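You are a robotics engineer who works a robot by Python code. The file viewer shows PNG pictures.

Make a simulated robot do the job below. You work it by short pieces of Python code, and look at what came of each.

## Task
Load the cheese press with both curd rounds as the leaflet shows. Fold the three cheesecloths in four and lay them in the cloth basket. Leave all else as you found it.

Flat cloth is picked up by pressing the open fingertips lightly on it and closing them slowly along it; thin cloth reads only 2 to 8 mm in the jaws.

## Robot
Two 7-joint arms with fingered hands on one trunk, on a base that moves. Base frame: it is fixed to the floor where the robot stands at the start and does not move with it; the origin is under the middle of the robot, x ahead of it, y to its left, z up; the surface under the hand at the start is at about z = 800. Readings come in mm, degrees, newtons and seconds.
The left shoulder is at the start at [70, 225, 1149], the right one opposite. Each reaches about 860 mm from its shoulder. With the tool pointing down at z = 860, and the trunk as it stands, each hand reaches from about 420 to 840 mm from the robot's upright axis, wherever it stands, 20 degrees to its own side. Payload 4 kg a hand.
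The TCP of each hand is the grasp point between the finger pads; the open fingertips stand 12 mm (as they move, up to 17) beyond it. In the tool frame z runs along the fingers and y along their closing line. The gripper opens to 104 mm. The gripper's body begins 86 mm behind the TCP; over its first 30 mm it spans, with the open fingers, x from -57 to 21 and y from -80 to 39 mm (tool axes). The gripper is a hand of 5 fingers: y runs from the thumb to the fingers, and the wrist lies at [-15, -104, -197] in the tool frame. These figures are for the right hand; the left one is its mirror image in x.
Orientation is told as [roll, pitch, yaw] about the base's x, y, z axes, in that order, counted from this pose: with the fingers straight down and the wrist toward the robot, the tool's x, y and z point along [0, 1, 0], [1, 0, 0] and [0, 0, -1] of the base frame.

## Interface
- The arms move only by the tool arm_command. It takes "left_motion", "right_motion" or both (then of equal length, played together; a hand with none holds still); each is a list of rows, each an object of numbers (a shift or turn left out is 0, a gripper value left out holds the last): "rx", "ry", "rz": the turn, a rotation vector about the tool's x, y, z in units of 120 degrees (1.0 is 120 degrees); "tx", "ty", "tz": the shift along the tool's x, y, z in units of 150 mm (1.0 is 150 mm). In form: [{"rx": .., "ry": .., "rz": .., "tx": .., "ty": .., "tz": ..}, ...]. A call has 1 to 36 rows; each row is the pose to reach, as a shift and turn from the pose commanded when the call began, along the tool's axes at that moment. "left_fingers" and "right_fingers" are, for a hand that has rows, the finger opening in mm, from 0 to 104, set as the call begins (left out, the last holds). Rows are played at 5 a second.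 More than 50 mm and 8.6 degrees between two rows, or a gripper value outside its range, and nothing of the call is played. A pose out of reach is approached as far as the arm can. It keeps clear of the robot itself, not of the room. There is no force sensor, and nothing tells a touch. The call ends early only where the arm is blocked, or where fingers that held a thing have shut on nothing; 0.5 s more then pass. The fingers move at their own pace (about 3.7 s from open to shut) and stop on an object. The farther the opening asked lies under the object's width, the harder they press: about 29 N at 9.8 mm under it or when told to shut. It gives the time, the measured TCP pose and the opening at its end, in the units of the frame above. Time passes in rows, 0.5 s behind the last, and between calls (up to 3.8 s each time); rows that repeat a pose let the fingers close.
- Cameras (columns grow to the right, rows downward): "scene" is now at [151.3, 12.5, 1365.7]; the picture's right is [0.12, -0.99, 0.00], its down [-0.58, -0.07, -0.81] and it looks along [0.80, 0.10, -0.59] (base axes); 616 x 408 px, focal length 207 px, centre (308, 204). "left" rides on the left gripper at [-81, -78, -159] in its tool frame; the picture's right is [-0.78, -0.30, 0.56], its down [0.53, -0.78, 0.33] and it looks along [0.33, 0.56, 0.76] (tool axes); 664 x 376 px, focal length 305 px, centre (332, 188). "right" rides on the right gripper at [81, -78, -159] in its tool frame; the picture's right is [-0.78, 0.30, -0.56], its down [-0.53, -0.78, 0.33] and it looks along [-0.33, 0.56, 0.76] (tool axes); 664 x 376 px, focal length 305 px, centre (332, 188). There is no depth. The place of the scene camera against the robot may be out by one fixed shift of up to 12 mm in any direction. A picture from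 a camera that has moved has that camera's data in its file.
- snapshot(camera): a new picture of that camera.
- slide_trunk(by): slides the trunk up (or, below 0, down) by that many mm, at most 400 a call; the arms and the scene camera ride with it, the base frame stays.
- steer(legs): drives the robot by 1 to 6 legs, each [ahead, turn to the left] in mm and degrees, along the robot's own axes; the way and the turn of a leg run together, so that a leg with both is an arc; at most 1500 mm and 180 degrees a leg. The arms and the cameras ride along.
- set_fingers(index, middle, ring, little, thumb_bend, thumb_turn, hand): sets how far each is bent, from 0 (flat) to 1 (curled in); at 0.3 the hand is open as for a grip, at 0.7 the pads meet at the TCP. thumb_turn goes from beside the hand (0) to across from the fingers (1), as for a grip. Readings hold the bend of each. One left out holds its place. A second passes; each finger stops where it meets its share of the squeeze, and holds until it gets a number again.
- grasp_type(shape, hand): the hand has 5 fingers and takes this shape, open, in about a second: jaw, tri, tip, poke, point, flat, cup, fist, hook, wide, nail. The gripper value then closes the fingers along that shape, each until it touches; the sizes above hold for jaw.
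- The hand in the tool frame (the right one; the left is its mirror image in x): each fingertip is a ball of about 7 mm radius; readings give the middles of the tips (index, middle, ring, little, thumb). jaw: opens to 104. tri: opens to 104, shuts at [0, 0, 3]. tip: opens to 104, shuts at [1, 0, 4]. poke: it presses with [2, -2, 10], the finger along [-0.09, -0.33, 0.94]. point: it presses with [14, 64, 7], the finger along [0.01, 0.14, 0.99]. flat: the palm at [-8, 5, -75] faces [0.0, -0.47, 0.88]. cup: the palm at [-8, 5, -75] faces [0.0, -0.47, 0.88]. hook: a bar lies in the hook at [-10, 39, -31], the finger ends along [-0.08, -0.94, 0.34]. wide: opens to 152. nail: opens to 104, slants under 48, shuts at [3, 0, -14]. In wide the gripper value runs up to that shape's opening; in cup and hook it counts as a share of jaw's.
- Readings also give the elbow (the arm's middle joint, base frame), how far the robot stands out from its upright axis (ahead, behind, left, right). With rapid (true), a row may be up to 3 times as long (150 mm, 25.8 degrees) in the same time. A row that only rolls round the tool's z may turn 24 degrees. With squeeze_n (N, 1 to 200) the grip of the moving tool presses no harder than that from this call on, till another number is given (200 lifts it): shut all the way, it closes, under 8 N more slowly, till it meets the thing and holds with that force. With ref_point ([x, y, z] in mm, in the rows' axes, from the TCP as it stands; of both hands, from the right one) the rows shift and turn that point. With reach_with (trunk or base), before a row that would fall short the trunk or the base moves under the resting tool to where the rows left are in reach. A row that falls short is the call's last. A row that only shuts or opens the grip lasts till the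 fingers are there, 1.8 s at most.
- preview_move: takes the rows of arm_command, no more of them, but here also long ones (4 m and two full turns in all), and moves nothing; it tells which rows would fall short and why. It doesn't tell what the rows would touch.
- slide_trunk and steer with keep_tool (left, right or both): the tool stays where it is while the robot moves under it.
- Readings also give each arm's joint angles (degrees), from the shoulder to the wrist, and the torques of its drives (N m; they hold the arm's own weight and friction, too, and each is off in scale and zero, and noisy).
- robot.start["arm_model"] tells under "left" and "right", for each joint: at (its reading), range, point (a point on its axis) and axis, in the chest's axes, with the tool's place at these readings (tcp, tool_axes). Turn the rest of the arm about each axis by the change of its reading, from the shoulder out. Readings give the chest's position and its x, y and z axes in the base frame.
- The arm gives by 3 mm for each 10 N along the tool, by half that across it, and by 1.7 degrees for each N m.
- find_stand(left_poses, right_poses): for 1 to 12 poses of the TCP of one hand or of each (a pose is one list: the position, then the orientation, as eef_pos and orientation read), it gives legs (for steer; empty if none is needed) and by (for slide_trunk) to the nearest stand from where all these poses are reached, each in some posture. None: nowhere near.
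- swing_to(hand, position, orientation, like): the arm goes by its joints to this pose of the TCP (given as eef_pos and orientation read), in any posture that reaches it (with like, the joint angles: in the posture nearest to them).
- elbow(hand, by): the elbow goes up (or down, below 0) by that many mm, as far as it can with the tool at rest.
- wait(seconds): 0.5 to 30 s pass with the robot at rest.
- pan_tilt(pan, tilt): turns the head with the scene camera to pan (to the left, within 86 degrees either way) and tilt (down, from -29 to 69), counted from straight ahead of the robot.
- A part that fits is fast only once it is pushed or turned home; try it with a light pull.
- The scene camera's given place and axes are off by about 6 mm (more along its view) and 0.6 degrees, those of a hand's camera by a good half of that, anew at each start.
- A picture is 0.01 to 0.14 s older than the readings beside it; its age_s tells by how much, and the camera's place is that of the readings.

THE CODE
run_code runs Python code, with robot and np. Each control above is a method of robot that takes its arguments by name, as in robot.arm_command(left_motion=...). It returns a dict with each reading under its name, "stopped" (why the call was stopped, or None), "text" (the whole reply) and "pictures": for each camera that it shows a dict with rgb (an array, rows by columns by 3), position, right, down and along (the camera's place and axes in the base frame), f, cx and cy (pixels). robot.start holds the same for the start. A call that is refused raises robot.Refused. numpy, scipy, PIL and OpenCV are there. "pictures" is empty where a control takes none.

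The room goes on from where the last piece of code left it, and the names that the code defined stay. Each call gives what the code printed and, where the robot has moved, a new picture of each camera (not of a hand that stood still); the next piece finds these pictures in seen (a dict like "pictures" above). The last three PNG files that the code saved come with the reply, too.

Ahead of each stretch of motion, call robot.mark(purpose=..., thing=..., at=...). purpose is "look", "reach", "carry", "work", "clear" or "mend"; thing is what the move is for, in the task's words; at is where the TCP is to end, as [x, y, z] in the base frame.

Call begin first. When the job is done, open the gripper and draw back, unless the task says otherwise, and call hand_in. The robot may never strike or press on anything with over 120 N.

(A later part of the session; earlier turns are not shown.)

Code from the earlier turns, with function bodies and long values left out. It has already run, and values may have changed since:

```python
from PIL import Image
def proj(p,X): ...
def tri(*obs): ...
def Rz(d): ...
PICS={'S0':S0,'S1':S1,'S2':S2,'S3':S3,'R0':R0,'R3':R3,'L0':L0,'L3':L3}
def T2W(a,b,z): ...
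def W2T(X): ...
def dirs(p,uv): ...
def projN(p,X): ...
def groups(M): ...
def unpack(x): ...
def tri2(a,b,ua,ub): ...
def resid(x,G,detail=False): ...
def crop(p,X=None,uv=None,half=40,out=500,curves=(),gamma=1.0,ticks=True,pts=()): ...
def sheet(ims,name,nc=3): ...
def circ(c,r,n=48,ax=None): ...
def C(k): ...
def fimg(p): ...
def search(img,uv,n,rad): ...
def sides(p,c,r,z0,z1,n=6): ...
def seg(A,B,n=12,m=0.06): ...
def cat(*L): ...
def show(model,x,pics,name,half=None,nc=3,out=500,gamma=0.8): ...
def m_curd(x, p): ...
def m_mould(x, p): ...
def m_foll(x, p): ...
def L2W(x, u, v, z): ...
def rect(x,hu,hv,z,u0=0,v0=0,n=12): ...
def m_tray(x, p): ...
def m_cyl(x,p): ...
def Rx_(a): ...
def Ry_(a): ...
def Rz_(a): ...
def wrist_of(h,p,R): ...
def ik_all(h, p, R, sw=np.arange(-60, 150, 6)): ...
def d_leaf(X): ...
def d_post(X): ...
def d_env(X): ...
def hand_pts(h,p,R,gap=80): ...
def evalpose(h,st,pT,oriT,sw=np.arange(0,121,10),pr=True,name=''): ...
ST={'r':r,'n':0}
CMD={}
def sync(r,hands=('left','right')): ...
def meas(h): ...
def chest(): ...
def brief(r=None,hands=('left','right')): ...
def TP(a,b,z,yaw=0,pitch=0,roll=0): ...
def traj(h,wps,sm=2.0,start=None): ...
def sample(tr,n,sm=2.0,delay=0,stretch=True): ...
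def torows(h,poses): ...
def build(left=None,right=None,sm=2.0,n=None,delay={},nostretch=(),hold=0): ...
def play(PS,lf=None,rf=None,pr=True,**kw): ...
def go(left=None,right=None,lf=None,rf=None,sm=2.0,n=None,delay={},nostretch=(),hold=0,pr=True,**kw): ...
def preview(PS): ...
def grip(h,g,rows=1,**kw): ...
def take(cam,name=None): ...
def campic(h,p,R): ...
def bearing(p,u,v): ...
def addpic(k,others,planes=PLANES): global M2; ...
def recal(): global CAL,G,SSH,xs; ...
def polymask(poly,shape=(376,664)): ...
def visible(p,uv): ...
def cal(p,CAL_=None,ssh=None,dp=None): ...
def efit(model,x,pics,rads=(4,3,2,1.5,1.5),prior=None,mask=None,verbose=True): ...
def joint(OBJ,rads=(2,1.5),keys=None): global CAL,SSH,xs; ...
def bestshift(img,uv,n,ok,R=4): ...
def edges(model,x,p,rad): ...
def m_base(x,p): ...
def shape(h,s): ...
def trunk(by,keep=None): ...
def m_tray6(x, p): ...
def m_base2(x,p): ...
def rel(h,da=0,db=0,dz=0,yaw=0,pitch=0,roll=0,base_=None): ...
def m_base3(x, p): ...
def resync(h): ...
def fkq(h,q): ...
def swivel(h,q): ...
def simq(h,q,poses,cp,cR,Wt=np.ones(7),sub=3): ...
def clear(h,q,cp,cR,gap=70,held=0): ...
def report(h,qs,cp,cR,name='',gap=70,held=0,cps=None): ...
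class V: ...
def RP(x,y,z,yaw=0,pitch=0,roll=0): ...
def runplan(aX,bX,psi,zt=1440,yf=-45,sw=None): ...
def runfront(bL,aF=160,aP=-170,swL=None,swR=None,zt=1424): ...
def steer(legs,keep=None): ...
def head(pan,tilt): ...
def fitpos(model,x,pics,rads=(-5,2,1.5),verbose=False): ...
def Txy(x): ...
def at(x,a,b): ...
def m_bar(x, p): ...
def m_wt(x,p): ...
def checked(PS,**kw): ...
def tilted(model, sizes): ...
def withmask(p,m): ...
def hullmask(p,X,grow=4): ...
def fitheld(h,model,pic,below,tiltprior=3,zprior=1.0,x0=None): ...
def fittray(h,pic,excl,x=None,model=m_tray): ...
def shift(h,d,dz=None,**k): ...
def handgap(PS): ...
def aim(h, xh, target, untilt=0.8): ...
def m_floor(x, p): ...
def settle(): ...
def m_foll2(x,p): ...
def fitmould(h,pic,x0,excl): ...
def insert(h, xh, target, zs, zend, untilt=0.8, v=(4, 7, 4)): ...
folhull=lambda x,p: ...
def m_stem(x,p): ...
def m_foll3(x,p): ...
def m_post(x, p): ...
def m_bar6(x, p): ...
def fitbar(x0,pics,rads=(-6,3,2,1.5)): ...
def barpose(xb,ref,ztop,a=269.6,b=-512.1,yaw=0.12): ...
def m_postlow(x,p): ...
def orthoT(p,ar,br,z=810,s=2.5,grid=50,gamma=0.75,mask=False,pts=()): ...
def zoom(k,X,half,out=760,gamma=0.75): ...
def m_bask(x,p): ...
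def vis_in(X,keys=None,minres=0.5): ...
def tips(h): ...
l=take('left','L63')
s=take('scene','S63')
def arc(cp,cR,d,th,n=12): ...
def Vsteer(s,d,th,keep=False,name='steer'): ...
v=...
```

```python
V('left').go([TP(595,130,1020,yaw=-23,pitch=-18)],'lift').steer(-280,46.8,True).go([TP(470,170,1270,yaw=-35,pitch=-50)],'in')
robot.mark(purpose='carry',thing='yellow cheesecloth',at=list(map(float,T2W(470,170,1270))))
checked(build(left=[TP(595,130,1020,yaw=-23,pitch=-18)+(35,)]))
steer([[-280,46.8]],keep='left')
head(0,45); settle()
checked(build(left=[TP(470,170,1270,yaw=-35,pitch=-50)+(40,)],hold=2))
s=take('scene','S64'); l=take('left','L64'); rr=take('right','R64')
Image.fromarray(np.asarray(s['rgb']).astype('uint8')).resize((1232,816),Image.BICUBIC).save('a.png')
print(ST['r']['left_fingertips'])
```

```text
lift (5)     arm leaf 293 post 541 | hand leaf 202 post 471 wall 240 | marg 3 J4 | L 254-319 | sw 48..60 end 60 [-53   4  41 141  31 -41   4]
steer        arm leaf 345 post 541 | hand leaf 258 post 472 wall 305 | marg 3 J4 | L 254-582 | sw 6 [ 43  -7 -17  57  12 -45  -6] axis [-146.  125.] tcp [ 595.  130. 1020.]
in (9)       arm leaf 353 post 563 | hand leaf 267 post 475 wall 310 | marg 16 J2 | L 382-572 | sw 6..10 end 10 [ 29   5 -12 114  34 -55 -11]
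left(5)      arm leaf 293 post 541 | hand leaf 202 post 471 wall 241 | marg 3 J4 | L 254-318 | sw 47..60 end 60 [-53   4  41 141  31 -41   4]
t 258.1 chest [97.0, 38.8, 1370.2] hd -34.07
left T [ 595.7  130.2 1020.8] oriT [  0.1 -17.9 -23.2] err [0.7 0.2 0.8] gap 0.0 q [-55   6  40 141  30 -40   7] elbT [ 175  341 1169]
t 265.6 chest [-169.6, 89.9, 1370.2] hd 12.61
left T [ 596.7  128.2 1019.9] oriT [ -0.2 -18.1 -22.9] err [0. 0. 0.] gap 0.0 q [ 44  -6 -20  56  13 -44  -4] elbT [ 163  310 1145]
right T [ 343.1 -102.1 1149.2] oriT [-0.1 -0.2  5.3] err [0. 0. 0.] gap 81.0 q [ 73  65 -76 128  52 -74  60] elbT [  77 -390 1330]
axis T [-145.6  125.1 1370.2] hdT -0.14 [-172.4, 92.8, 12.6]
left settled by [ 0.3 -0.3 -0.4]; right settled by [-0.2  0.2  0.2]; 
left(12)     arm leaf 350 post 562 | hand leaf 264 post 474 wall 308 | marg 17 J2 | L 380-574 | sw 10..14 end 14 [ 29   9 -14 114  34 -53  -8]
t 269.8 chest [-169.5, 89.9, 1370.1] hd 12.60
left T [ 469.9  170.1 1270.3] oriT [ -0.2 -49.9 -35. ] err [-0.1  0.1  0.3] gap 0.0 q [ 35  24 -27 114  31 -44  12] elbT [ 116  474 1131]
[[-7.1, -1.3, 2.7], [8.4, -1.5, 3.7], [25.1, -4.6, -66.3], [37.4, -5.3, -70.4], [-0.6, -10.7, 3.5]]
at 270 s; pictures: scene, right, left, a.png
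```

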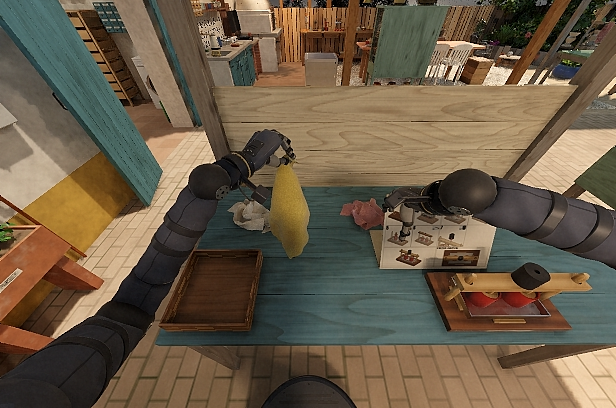

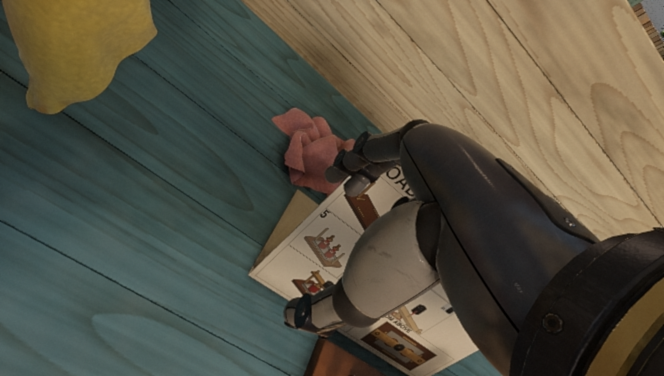

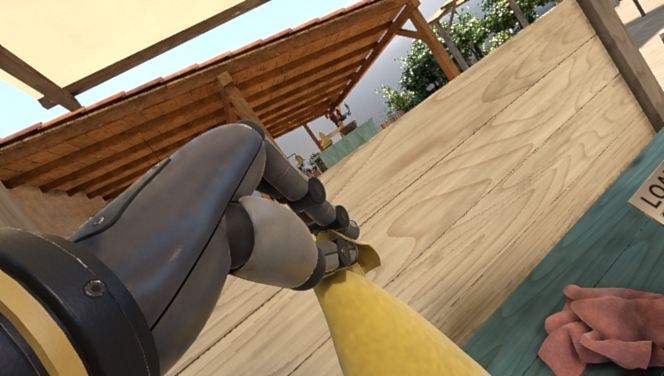

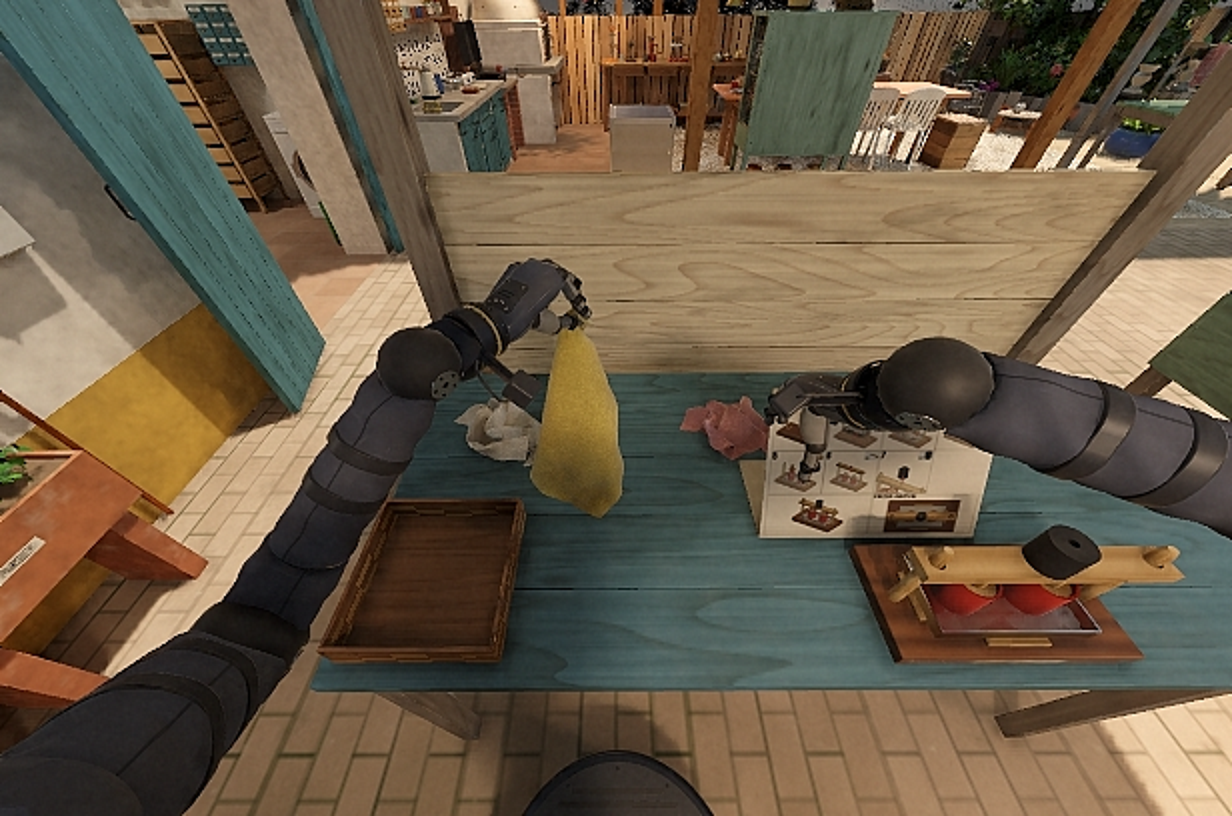

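```python
s=C('S64'); l=C('L64'); rr=C('R64')
sheet([crop(s,uv=(290,205),half=60,out=760,gamma=0.75),crop(l,uv=(350,265),half=55,out=760,gamma=0.8),crop(rr,uv=(85,70),half=85,out=760,gamma=0.7)],'a.png',2)
```

```text
at 270 s; pictures: a.png
```

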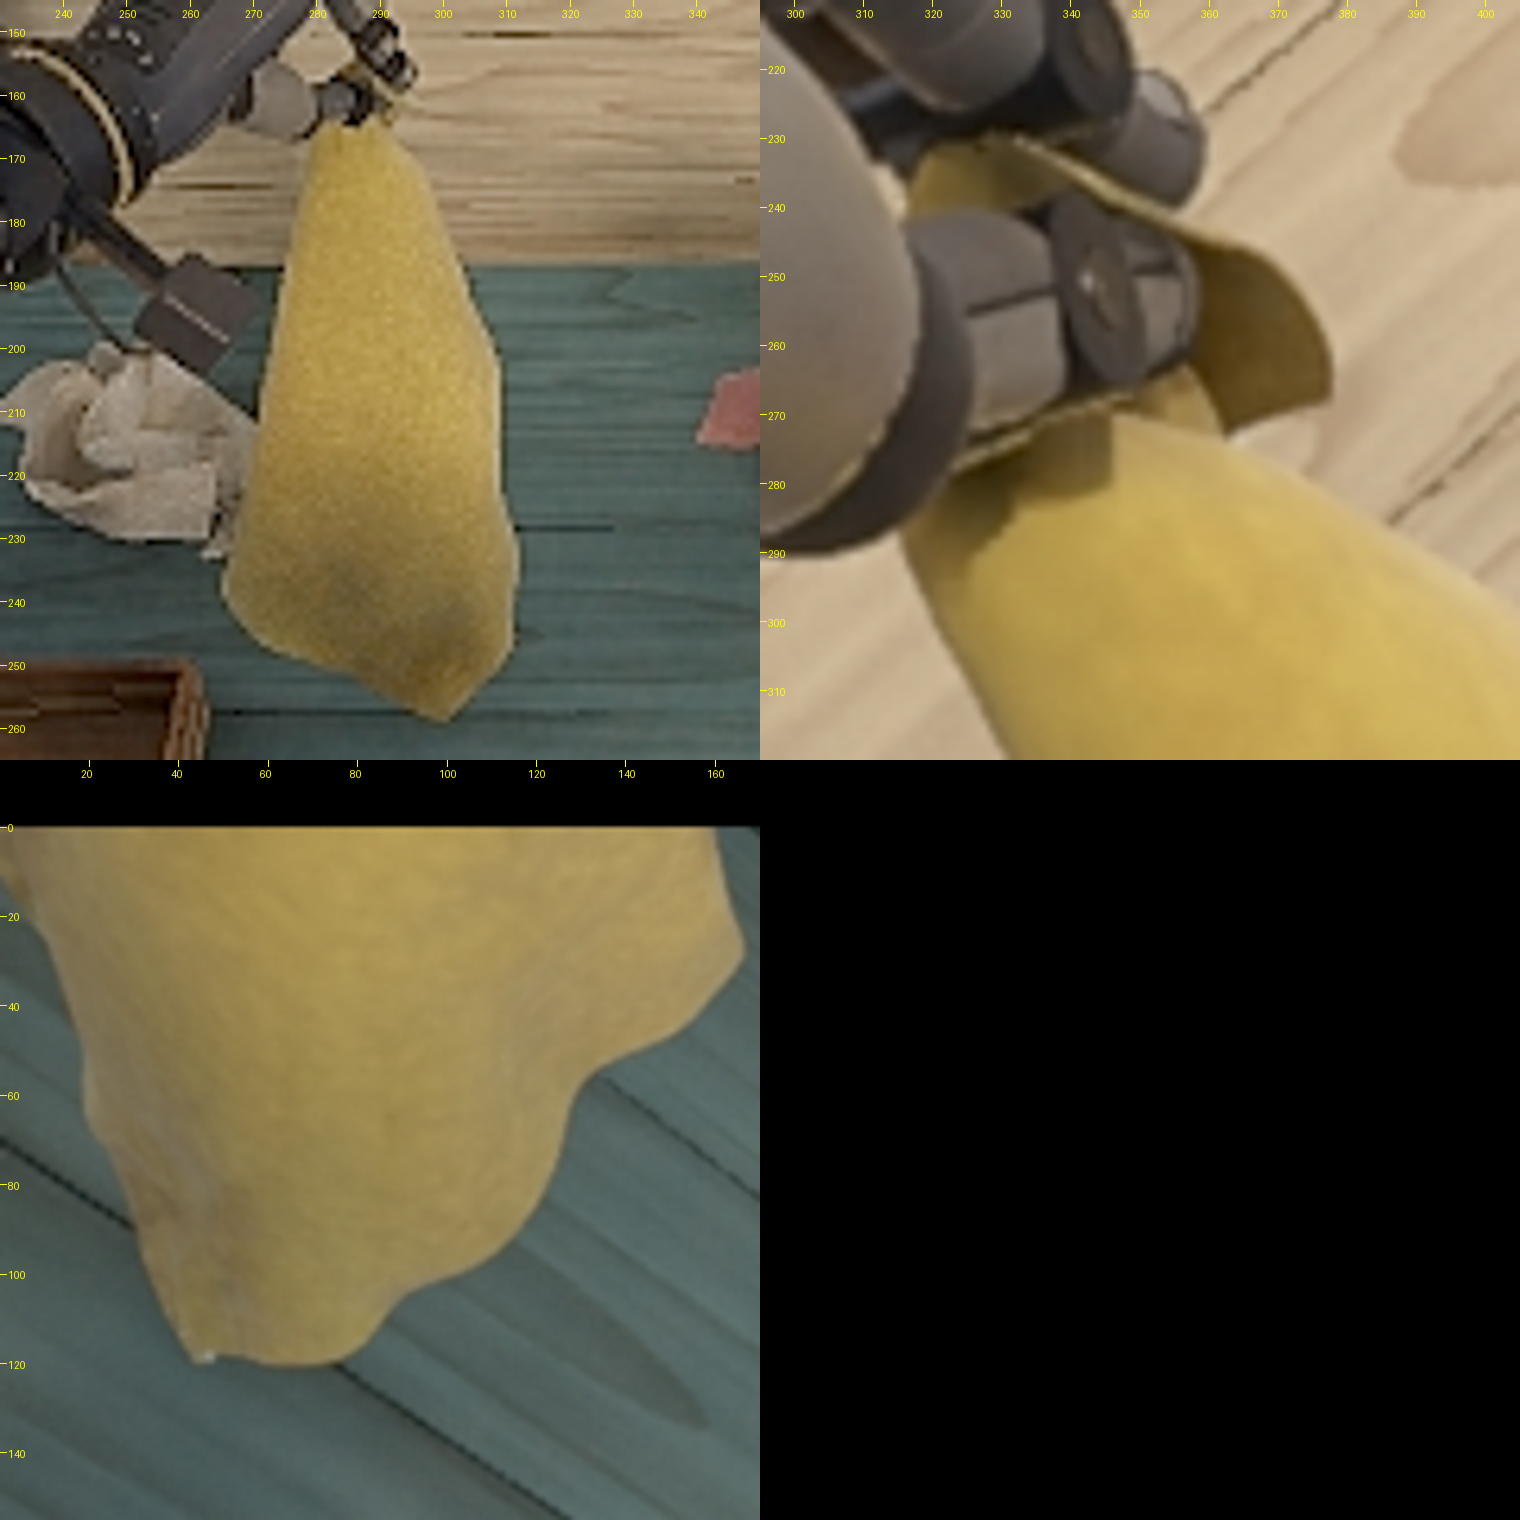

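```python
X,res=tri((s,300.3,258.7),(rr,43.5,120)); print('low',np.round(W2T(X),1),res,np.linalg.norm(X-CMD['left'][0]))
def epi(p,u,v,q,d0=100,d1=900,n=30):
    o=np.array(p['position']); d=np.array(p['along'])+np.array(p['right'])*(u-p['cx'])/p['f']+np.array(p['down'])*(v-p['cy'])/p['f']; d/=np.linalg.norm(d)
    return np.array([o+d*t for t in np.linspace(d0,d1,n)])
cs=[epi(rr,166,28,s,200,600),epi(rr,130,57,s,200,600),epi(rr,110,95,s,200,600),epi(rr,78,120,s,200,600)]
for c in cs[:1]:
    for Xc in c[::2]: print(np.round(W2T(Xc)),np.round(proj(s,Xc),1),round(np.linalg.norm(Xc-CMD['left'][0])))
crop(s,uv=(295,215),half=50,out=900,gamma=0.75,curves=cs).save('a.png')
```

```text
low [388.6 154.7 896.4] [array([-0.4, -0.8]), array([-0.4,  2.7])] 382.6962382487804
[ 377.   38. 1167.] [340.  208.8] 192
[ 394.   48. 1147.] [335.2 209.3] 189
[ 411.   57. 1127.] [330.8 209.7] 191
[ 428.   67. 1108.] [326.8 210.1] 197
[ 445.   77. 1088.] [323.1 210.5] 206
[ 462.   86. 1069.] [319.6 210.8] 218
[ 478.   96. 1049.] [316.4 211.2] 233
[ 495.  105. 1030.] [313.5 211.5] 250
[ 512.  115. 1010.] [310.7 211.7] 269
[529. 124. 990.] [308.1 212. ] 289
[546. 134. 971.] [305.7 212.2] 311
[563. 143. 951.] [303.5 212.5] 333
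[580. 153. 932.] [301.3 212.7] 356
[597. 163. 912.] [299.3 212.9] 380
[614. 172. 892.] [297.4 213. ] 404
at 270 s; pictures: a.png
```

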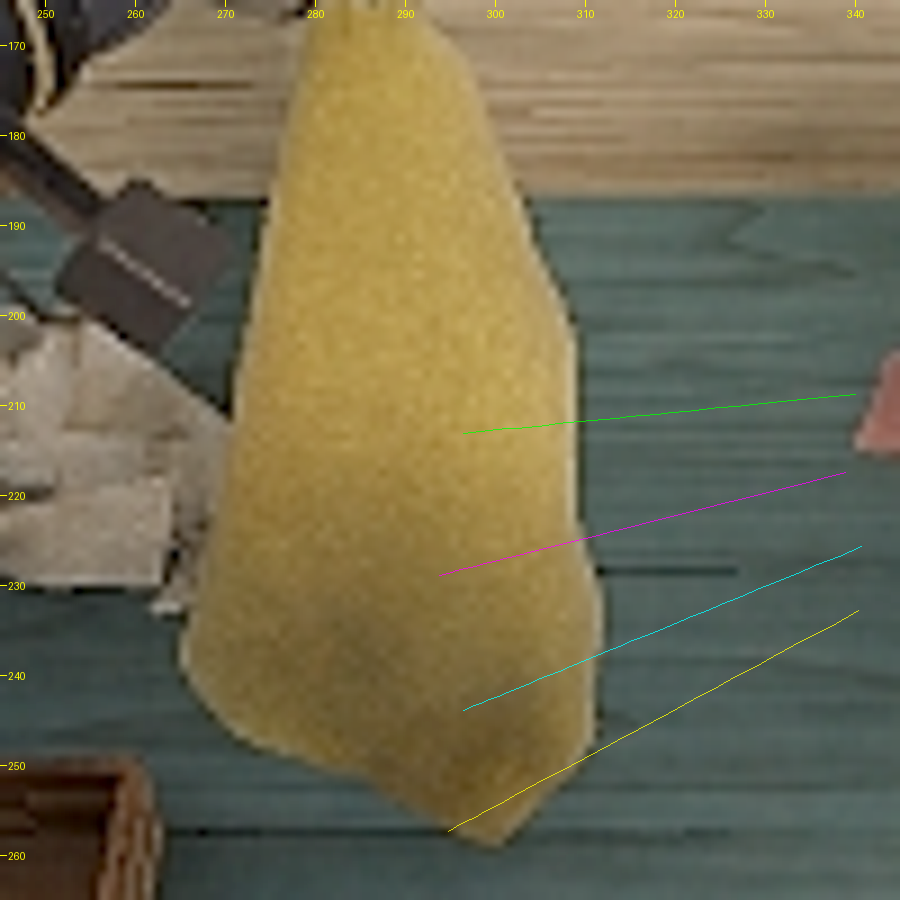

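```python
s=take('scene','S65'); l=take('left','L65'); rr=take('right','R65')
sheet([crop(s,uv=(290,205),half=60,out=760,gamma=0.75),crop(rr,uv=(100,80),half=100,out=760,gamma=0.7)],'a.png',2)
print(robot.snapshot(camera='scene')['text'][:200])
```

```text
taken
at 274 s; pictures: a.png
```

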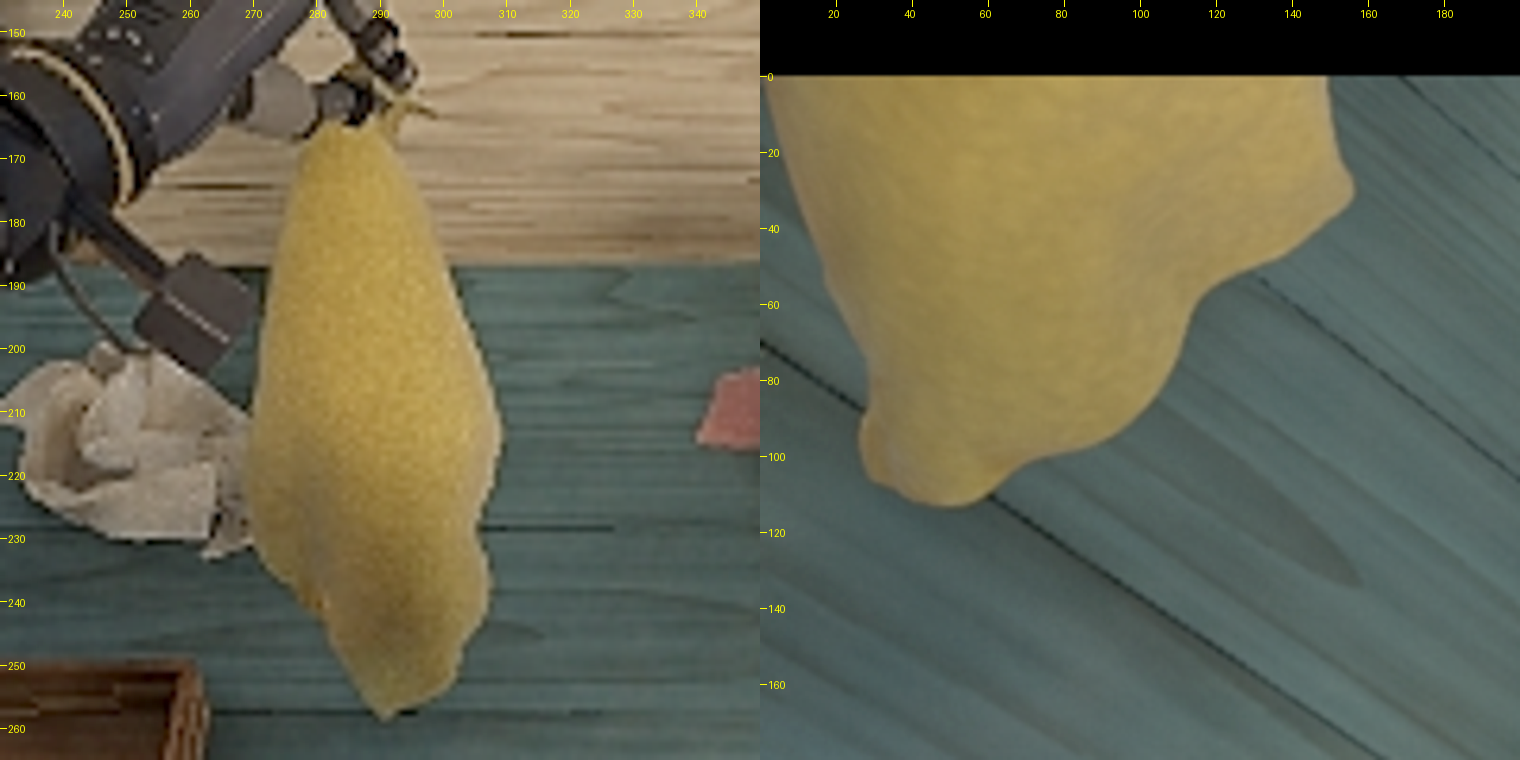

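```python
s=take('scene','S66'); l=take('left','L66'); rr=take('right','R66')
sheet([crop(s,uv=(290,205),half=60,out=760,gamma=0.75),crop(rr,uv=(100,80),half=100,out=760,gamma=0.7)],'a.png',2)
```

```text
at 274 s; pictures: a.png
```

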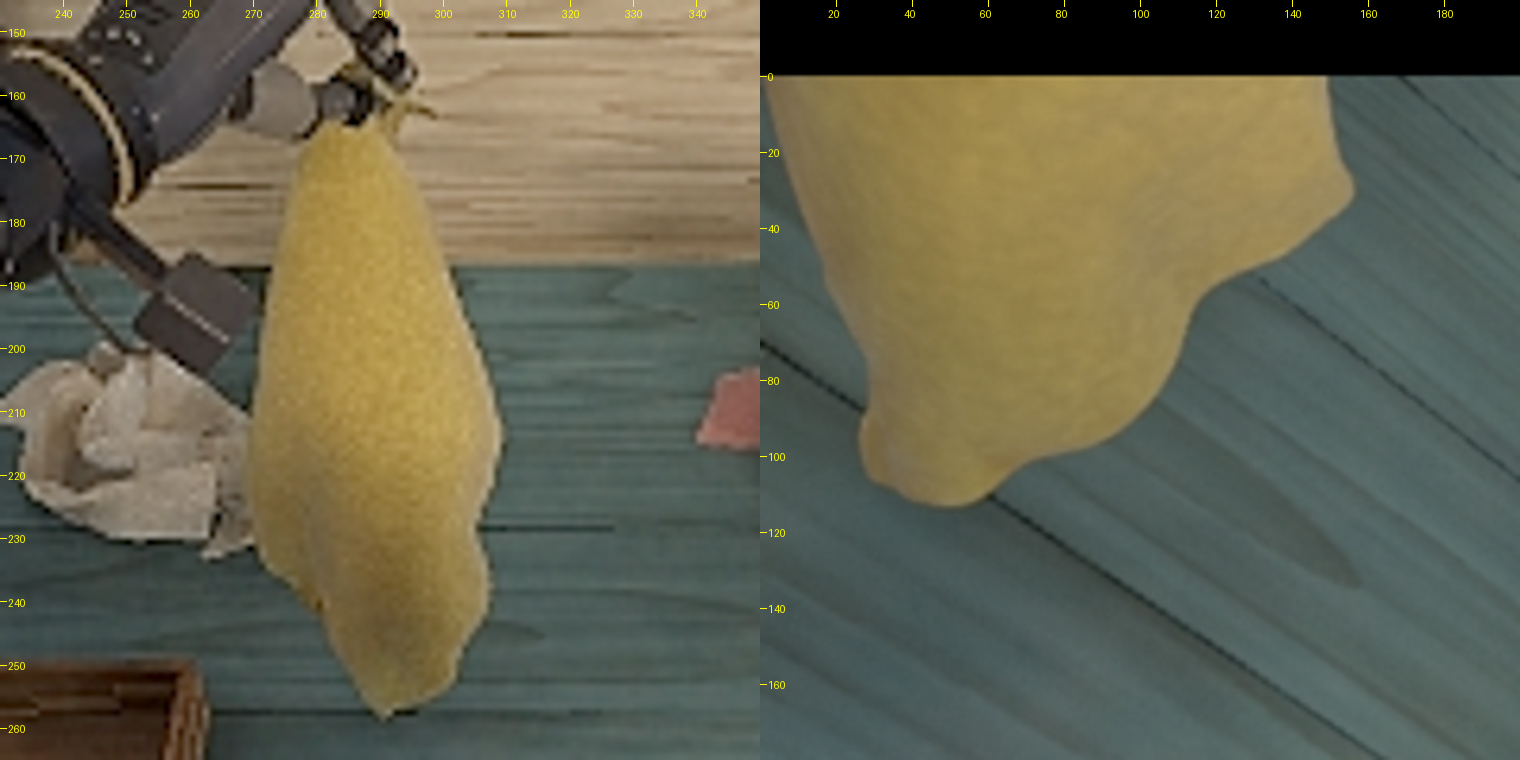

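```python
X,res=tri((s,291,258.5),(rr,30,106)); print('low',np.round(W2T(X),1),res,np.linalg.norm(X-CMD['left'][0]))
cs=[epi(rr,156,31,s,200,700),epi(rr,115,58,s,200,700),epi(rr,92,96,s,200,700),epi(rr,50,113,s,200,700)]
for c in cs[:1]:
    for Xc in c[10::2]: print(np.round(W2T(Xc)),np.round(proj(s,Xc),1),round(np.linalg.norm(Xc-CMD['left'][0])))
for (u,v),(u2,v2) in [((115,58),(305,229)),((92,96),(306,242)),((50,113),(301,253))]:
    X,res=tri((s,u2,v2),(rr,u,v)); print(np.round(W2T(X),1),res,np.linalg.norm(X-CMD['left'][0]))
print(np.round(W2T(np.array(s['position']))),np.round(W2T(np.array(rr['position']))))
sheet([crop(s,uv=(295,215),half=50,out=760,gamma=0.75,curves=cs),crop(l,uv=(350,265),half=55,out=760,gamma=0.8)],'a.png',2)
```

```text
low [405.9 190.6 865. ] [array([-0.1, -0.3]), array([-0.2,  1. ])] 410.6009368485288
[ 475.  102. 1040.] [314.4 213.6] 240
[ 496.  115. 1015.] [310.7 214.1] 262
[516. 127. 990.] [307.4 214.5] 287
[536. 139. 965.] [304.3 214.9] 313
[557. 152. 941.] [301.4 215.3] 341
[577. 164. 916.] [298.8 215.7] 370
[598. 177. 891.] [296.3 216. ] 400
[618. 189. 866.] [294.  216.3] 431
[639. 201. 841.] [291.8 216.5] 462
[659. 214. 816.] [289.8 216.8] 494
[466.6 136.1 967.8] [array([-0.1, -0.3]), array([-0.3,  0.9])] 304.10466776623775
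[430.2 132.2 936.1] [array([0., 0.]), array([ 0. , -0.1])] 338.3799632045697
[395.2 149.9 917.5] [array([0.1, 0.2]), array([ 0.1, -0.7])] 360.92774025107764
[  -4.  122. 1566.] [ 254.  -31. 1309.]
at 274 s; pictures: a.png
```

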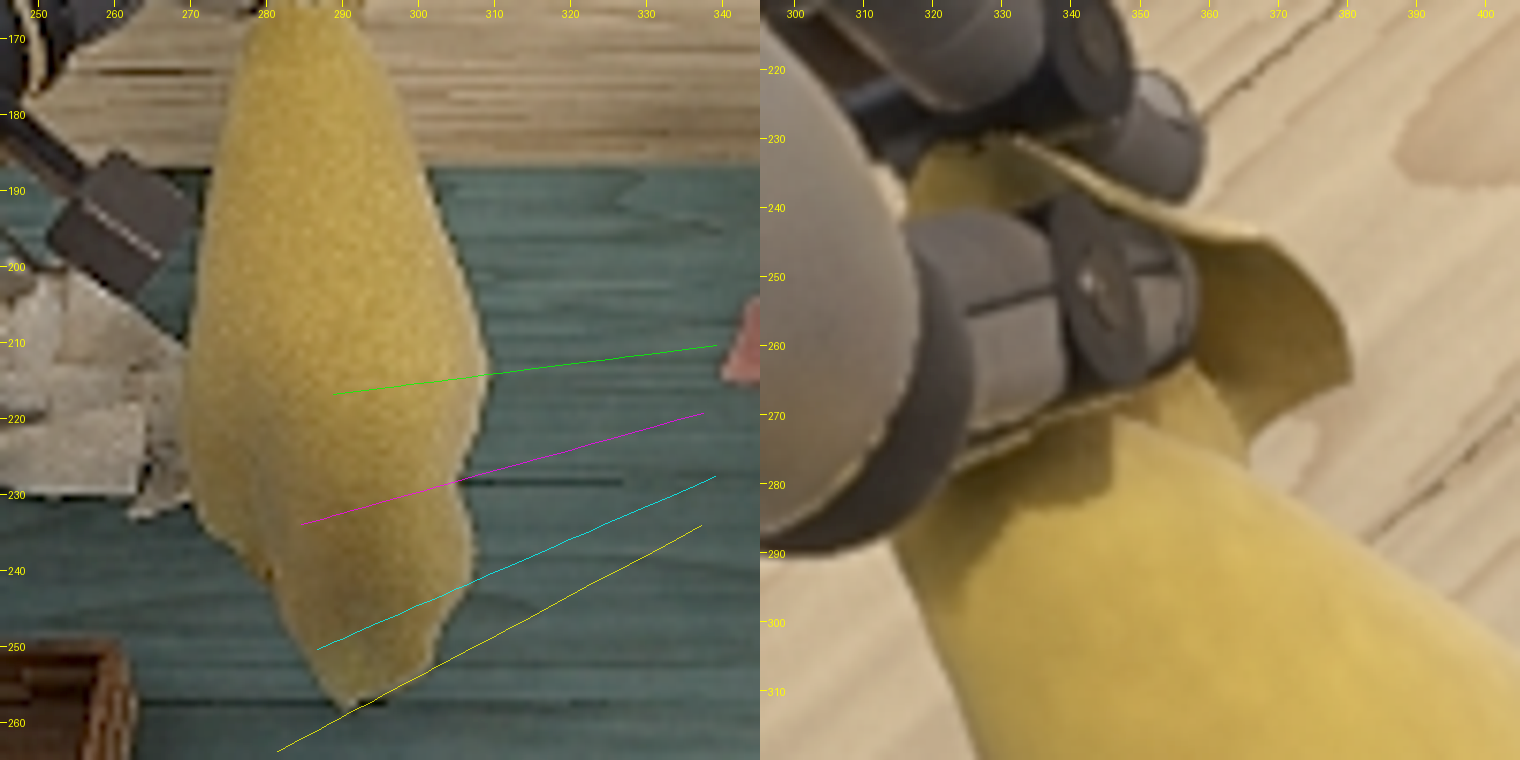

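```python
for hy,hp in [(-75,(400,250,1320)),(-90,(400,250,1320)),(-75,(380,260,1300))]:
    print('holder',hy,hp)
    vl=V('left').go([TP(*hp,yaw=hy,pitch=-50)],'L hold')
    rot=hy+35; off=Rz(rot)@np.array([40,-47,-273.]); Dp=np.array(hp)+off; th=-21+rot; t=np.array([np.cos(np.radians(th)),np.sin(np.radians(th)),0])
    for roll in (85,65):
        vr=V('right').go([TP(*(Dp+80*t+[0,0,20]),yaw=th+90,roll=roll)],'R pre').go([TP(*(Dp-15*t+[0,0,15]),yaw=th+90,roll=roll)],'R grasp')
        vr.go([TP(420,60,1300,yaw=10,pitch=-35,roll=10)],'R up')
    vl.go([TP(420,170,1030,yaw=-15,roll=-80)],'L down')
```

```text
holder -75 (400, 250, 1320)
L hold (8)   arm leaf 546 post 690 | hand leaf 387 post 602 wall 443 | marg 29 J4 | L 381-447 | sw 36..50 end 43 [ 44  42 -21  99 118 -59 -47]
R pre (14)   arm leaf 60 post 164 | hand leaf 59 post 240 wall 442 | marg 17 J4 | L 322-600 | sw 52..84 end 52 [ 45  19 -50  48 138 -62 -16]
R grasp (5)  arm leaf 67 post 179 | hand leaf 66 post 258 wall 446 | marg 26 J5 | L 569-597 | sw 49..52 end 49 [ 40  16 -53  62 134 -48 -12]
R up (14)    arm leaf 144 post 178 | hand leaf 143 post 301 wall 478 | marg 17 J4 | L 322-560 | sw 51..85 end 78 [ 80  45 -73 127  24 -69  77]
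R pre (11)   arm leaf 101 post 184 | hand leaf 100 post 278 wall 436 | marg 17 J4 | L 323-564 | sw 60..84 end 60 [ 50  26 -58  64 122 -50  -7]
R grasp (5)  arm leaf 107 post 184 | hand leaf 106 post 286 wall 440 | marg 42 J5 | L 532-560 | sw 60..61 end 61 [ 48  23 -64  75 115 -37   4]
R up (12)    arm leaf 183 post 184 | hand leaf 182 post 332 wall 478 | marg 17 J4 | L 322-523 | sw 63..78 end 75 [ 76  44 -69 127  24 -70  75]
L down (13)  arm leaf 517 post 693 | hand leaf 310 post 525 wall 461 | marg 39 J5 | L 448-549 | sw 44..49 end 47 [ 28  26 -38  69 125 -46 -11]
holder -90 (400, 250, 1320)
L hold (10)  arm leaf 545 post 690 | hand leaf 385 post 601 wall 442 | marg 29 J4 | L 382-503 | sw 36..50 end 39 [ 52  36 -23  84 127 -77 -57]
R pre (13)   arm leaf 134 post 153 | hand leaf 133 post 210 wall 484 | marg 16 J4 | L 321-521 | sw 52..84 end 52 [ 29  29 -45  78 133 -36  -9]
R grasp (5)  arm leaf 138 post 159 | hand leaf 137 post 222 wall 486 | marg 31 J5 | L 513-520 | sw 47..51 end 47 [ 30  22 -53  81 127 -25  -6]
R up (13)    arm leaf 196 post 178 | hand leaf 195 post 295 wall 487 | marg -25 J5 | L 322-505 | sw 50..152 end 152 [ 147   17 -152  127  189   45  -25]
R pre (11)   arm leaf 174 post 174 | hand leaf 158 post 251 wall 482 | marg 16 J4 | L 321-483 | sw 69..84 end 69 [ 44  39 -64  89 109 -24  16]
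R grasp (5)  arm leaf 178 post 176 | hand leaf 176 post 257 wall 484 | marg 52 J4 | L 476-482 | sw 69..74 end 73 [ 52  31 -80  91  80 -11  51]
R up (11)    arm leaf 235 post 182 | hand leaf 234 post 328 wall 487 | marg 17 J4 | L 322-468 | sw 62..71 end 68 [ 69  41 -60 127  23 -72  68]
L down (14)  arm leaf 517 post 693 | hand leaf 310 post 525 wall 459 | marg 36 J5 | L 502-549 | sw 40..49 end 49 [ 29  27 -40  69 127 -45 -12]
holder -75 (380, 260, 1300)
L hold (8)   arm leaf 547 post 690 | hand leaf 387 post 602 wall 444 | marg 29 J4 | L 380-431 | sw 36..52 end 46 [ 38  45 -19 103 121 -58 -50]
R pre (14)   arm leaf 71 post 159 | hand leaf 70 post 231 wall 462 | marg 17 J4 | L 322-593 | sw 52..84 end 52 [ 42  19 -50  51 137 -60 -18]
R grasp (5)  arm leaf 78 post 175 | hand leaf 77 post 252 wall 466 | marg 26 J5 | L 565-590 | sw 48..52 end 48 [ 37  16 -54  63 134 -47 -14]
R up (14)    arm leaf 156 post 176 | hand leaf 155 post 299 wall 487 | marg 17 J4 | L 322-556 | sw 50..87 end 82 [ 84  45 -78 127  25 -67  81]
R pre (11)   arm leaf 111 post 177 | hand leaf 110 post 268 wall 456 | marg 17 J4 | L 322-555 | sw 61..84 end 61 [ 47  27 -58  67 122 -47  -7]
R grasp (5)  arm leaf 118 post 179 | hand leaf 117 post 278 wall 460 | marg 42 J5 | L 526-551 | sw 61..61 end 61 [ 45  23 -66  77 114 -34   3]
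R up (12)    arm leaf 194 post 181 | hand leaf 193 post 328 wall 487 | marg 17 J4 | L 322-516 | sw 63..77 end 74 [ 75  43 -68 127  24 -70  74]
L down (13)  arm leaf 517 post 693 | hand leaf 310 post 525 wall 465 | marg 37 J5 | L 433-549 | sw 46..50 end 48 [ 29  27 -39  69 126 -45 -11]
at 274 s; pictures: none, as the robot has not moved
```

```python
hp=np.array([390,255,1320.]); hy=-80; rot=hy+35
Dp=hp+Rz(rot)@np.array([40,-47,-273.]); th=-21+rot; t=np.array([np.cos(np.radians(th)),np.sin(np.radians(th)),0])
robot.mark(purpose='reach',thing='corner of the yellow cheesecloth',at=list(map(float,T2W(*Dp))))
PS=build(left=[TP(*hp,yaw=hy,pitch=-50)+(20,5)],right=[TP(*(Dp+95*t+[0,0,20]),yaw=th+90,roll=75)],sm=3)
print(handgap(PS),Dp)
checked(PS,rf=70)
```

```text
172.6162889727982 [ 385.05  193.48 1047.  ]
left(13)     arm leaf 542 post 685 | hand leaf 384 post 600 wall 442 | marg 29 J4 | L 380-458 | sw 35..50 end 42 [ 45  41 -20  96 122 -65 -50]
right(13)    arm leaf 102 post 161 | hand leaf 101 post 238 wall 456 | marg 16 J4 | L 321-552 | sw 58..84 end 58 [ 42  29 -53  68 130 -47  -8]
t 277.2 chest [-169.4, 90.1, 1370.4] hd 12.59
left T [ 390.3  255.5 1320.2] oriT [  0.2 -50.3 -80.2] err [0.3 0.5 0.2] gap 0.0 q [ 45  41 -20  96 123 -65 -51] elbT [ 117  562 1205]
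right T [ 424.   106.3 1067.3] oriT [75.1 -0.2 23.8] err [ 0.3 -0.4  0.3] gap 70.2 q [ 42  29 -52  68 130 -47  -8] elbT [ 130 -245 1156]
at 277 s; pictures: scene, right, left
```

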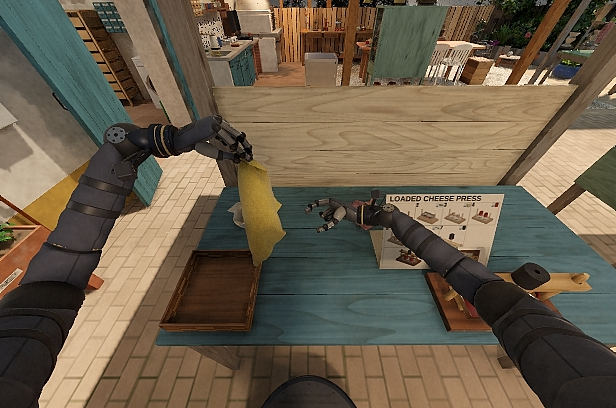

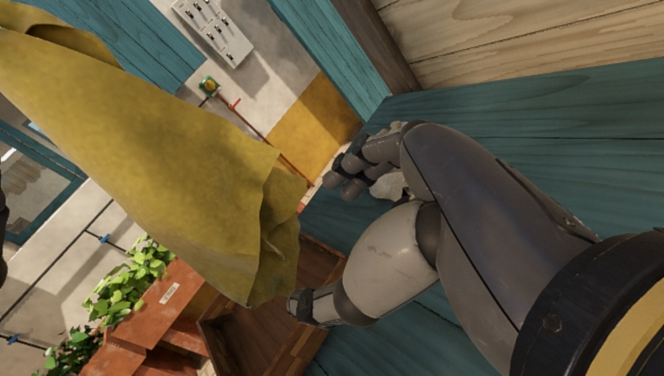

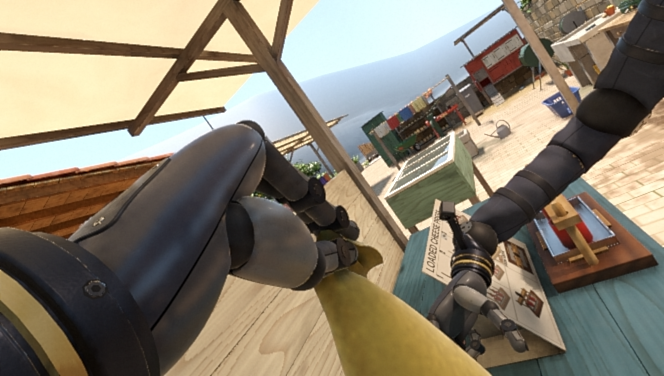

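```python
s=take('scene','S67'); rr=take('right','R67'); l=take('left','L67')
def full(p,s=2,gamma=0.8): 
    im=np.asarray(p['rgb']).astype('uint8'); im=(255*(im/255.)**gamma).astype('uint8')
    return Image.fromarray(im).resize((int(im.shape[1]*s),int(im.shape[0]*s)),Image.BICUBIC)
full(rr).save('a.png')
crop(s,X=T2W(390,220,1100),half=80,out=880,gamma=0.75).save('b.png')
```

```text
at 279 s; pictures: a.png, b.png
```

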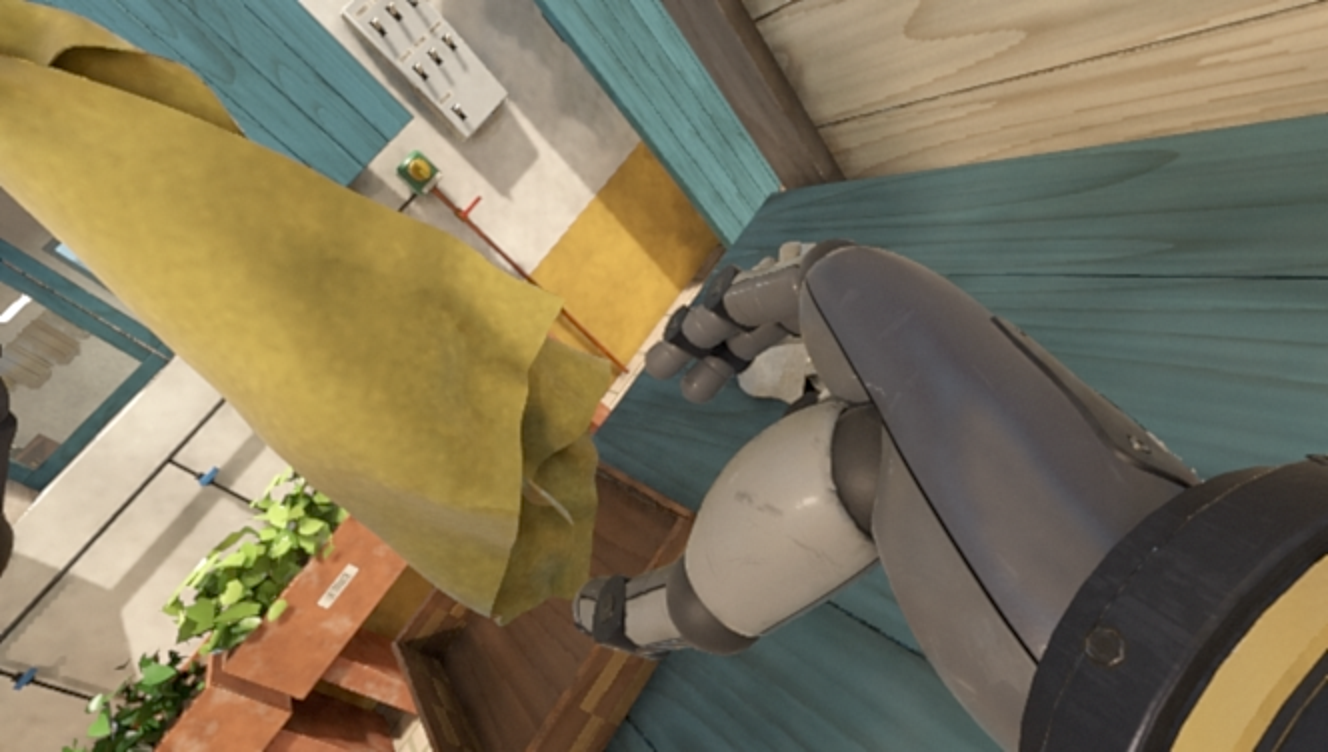

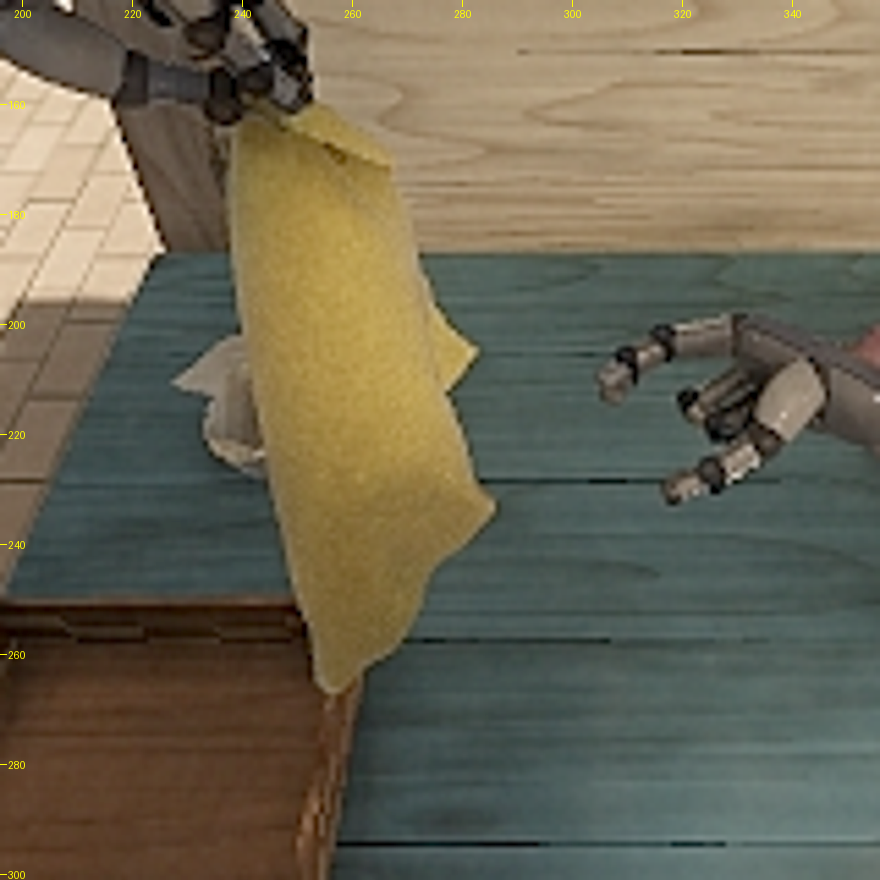

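```python
def T3(*a):
    X,res=tri(*a); return W2T(X),np.round(np.abs(res).max(),1)
D,e=T3((s,286,233.3),(rr,280.7,149.5)); print('D',D.round(1),e,np.linalg.norm(D-W2T(CMD['left'][0])))
B,e=T3((s,283,205),(rr,306.5,183)); print('B',B.round(1),e,np.linalg.norm(B-W2T(CMD['left'][0])))
def ray(p,u,v):
    d=np.array(p['along'])+np.array(p['right'])*(u-p['cx'])/p['f']+np.array(p['down'])*(v-p['cy'])/p['f']; return np.array(p['position']),d/np.linalg.norm(d)
def curve3(p,uvs,q,poly):
    # for each pixel of p, the point on its ray whose picture in q lies on the polyline poly
    poly=np.array(poly,float); P=np.vstack([np.linspace(poly[i],poly[i+1],40) for i in range(len(poly)-1)]); out=[]
    for u,v in uvs:
        o,d=ray(p,u,v); Xs=o+np.linspace(100,700,1201)[:,None]*d; U=projN(q,Xs)
        dd=np.linalg.norm(U[:,None]-P[None],axis=2).min(1); i=dd.argmin(); out.append(W2T(Xs[i])); print((u,v),np.round(W2T(Xs[i]),1),round(dd[i],2))
    return np.array(out)
e1=curve3(rr,[(262,141),(240,127),(210,111),(175,94),(125,69)],s,[(286,233.3),(282.5,228),(280,220),(277.5,212),(274,200),(271,188),(268,178),(266,171)])
e2=curve3(rr,[(274,168),(264,187),(260,205),(262,240),(258,275),(248,305)],s,[(286,233.3),(280,240),(274.5,245),(272,252),(268,260),(262,263),(258,267)])
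sheet([crop(s,uv=(272,230),half=40,out=760,gamma=0.75),crop(rr,uv=(250,190),half=120,out=760,gamma=0.75)],'a.png',2)
```

```text
D [ 430.4  194.9 1066.5] 53.6 263.6317040064807
B [ 473.8  205.2 1062.7] 16.4 275.09551241577185
(262, 141) [ 470.7  232.  1100.8] 0.02
(240, 127) [ 466.3  232.2 1124.3] 0.08
(210, 111) [ 458.7  231.6 1151.5] 0.04
(175, 94) [ 449.8  230.6 1178.7] 0.09
(125, 69) [ 439.6  230.8 1212.2] 0.07
(274, 168) [ 453.8  205.9 1084.8] 24.19
(264, 187) [ 435.1  205.9 1081. ] 19.23
(260, 205) [ 420.5  204.4 1074.1] 14.36
(262, 240) [ 397.4  198.4 1054.8] 4.56
(258, 275) [ 367.7  222.7 1022.4] 0.04
(248, 305) [334.5 243.7 997.9] 0.03
at 279 s; pictures: a.png
```

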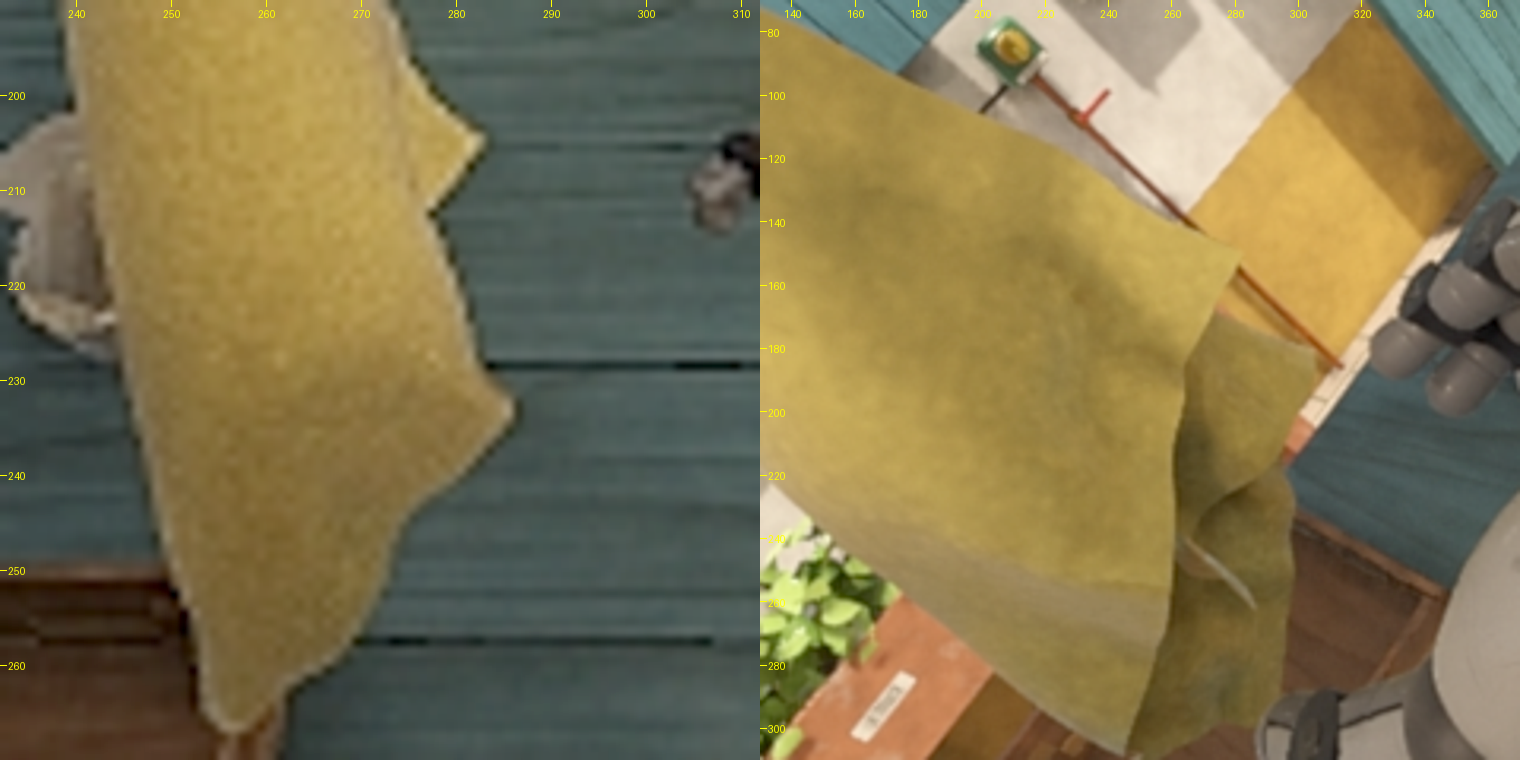

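```python
cs=[epi(rr,280.7,149.5,s,150,500),epi(rr,306.5,183,s,150,500),epi(rr,248,309,s,150,500),epi(rr,297,220,s,150,600)]
cs2=[epi(s,286,233.3,rr,500,850),epi(s,283,205,rr,500,850),epi(s,256,267,rr,500,850)]
sheet([crop(s,uv=(275,225),half=50,out=760,gamma=0.75,curves=cs,pts=PICS['S67']['tips']['right'][[0,1,4]]@CMD['right'][1].T+CMD['right'][0]),crop(rr,uv=(250,190),half=130,out=760,gamma=0.75,curves=cs2)],'a.png',2)
print(s['age_s'] if 'age_s' in s else '', rr.get('age_s'))
```

```text
0.024 0.031
at 279 s; pictures: a.png
```

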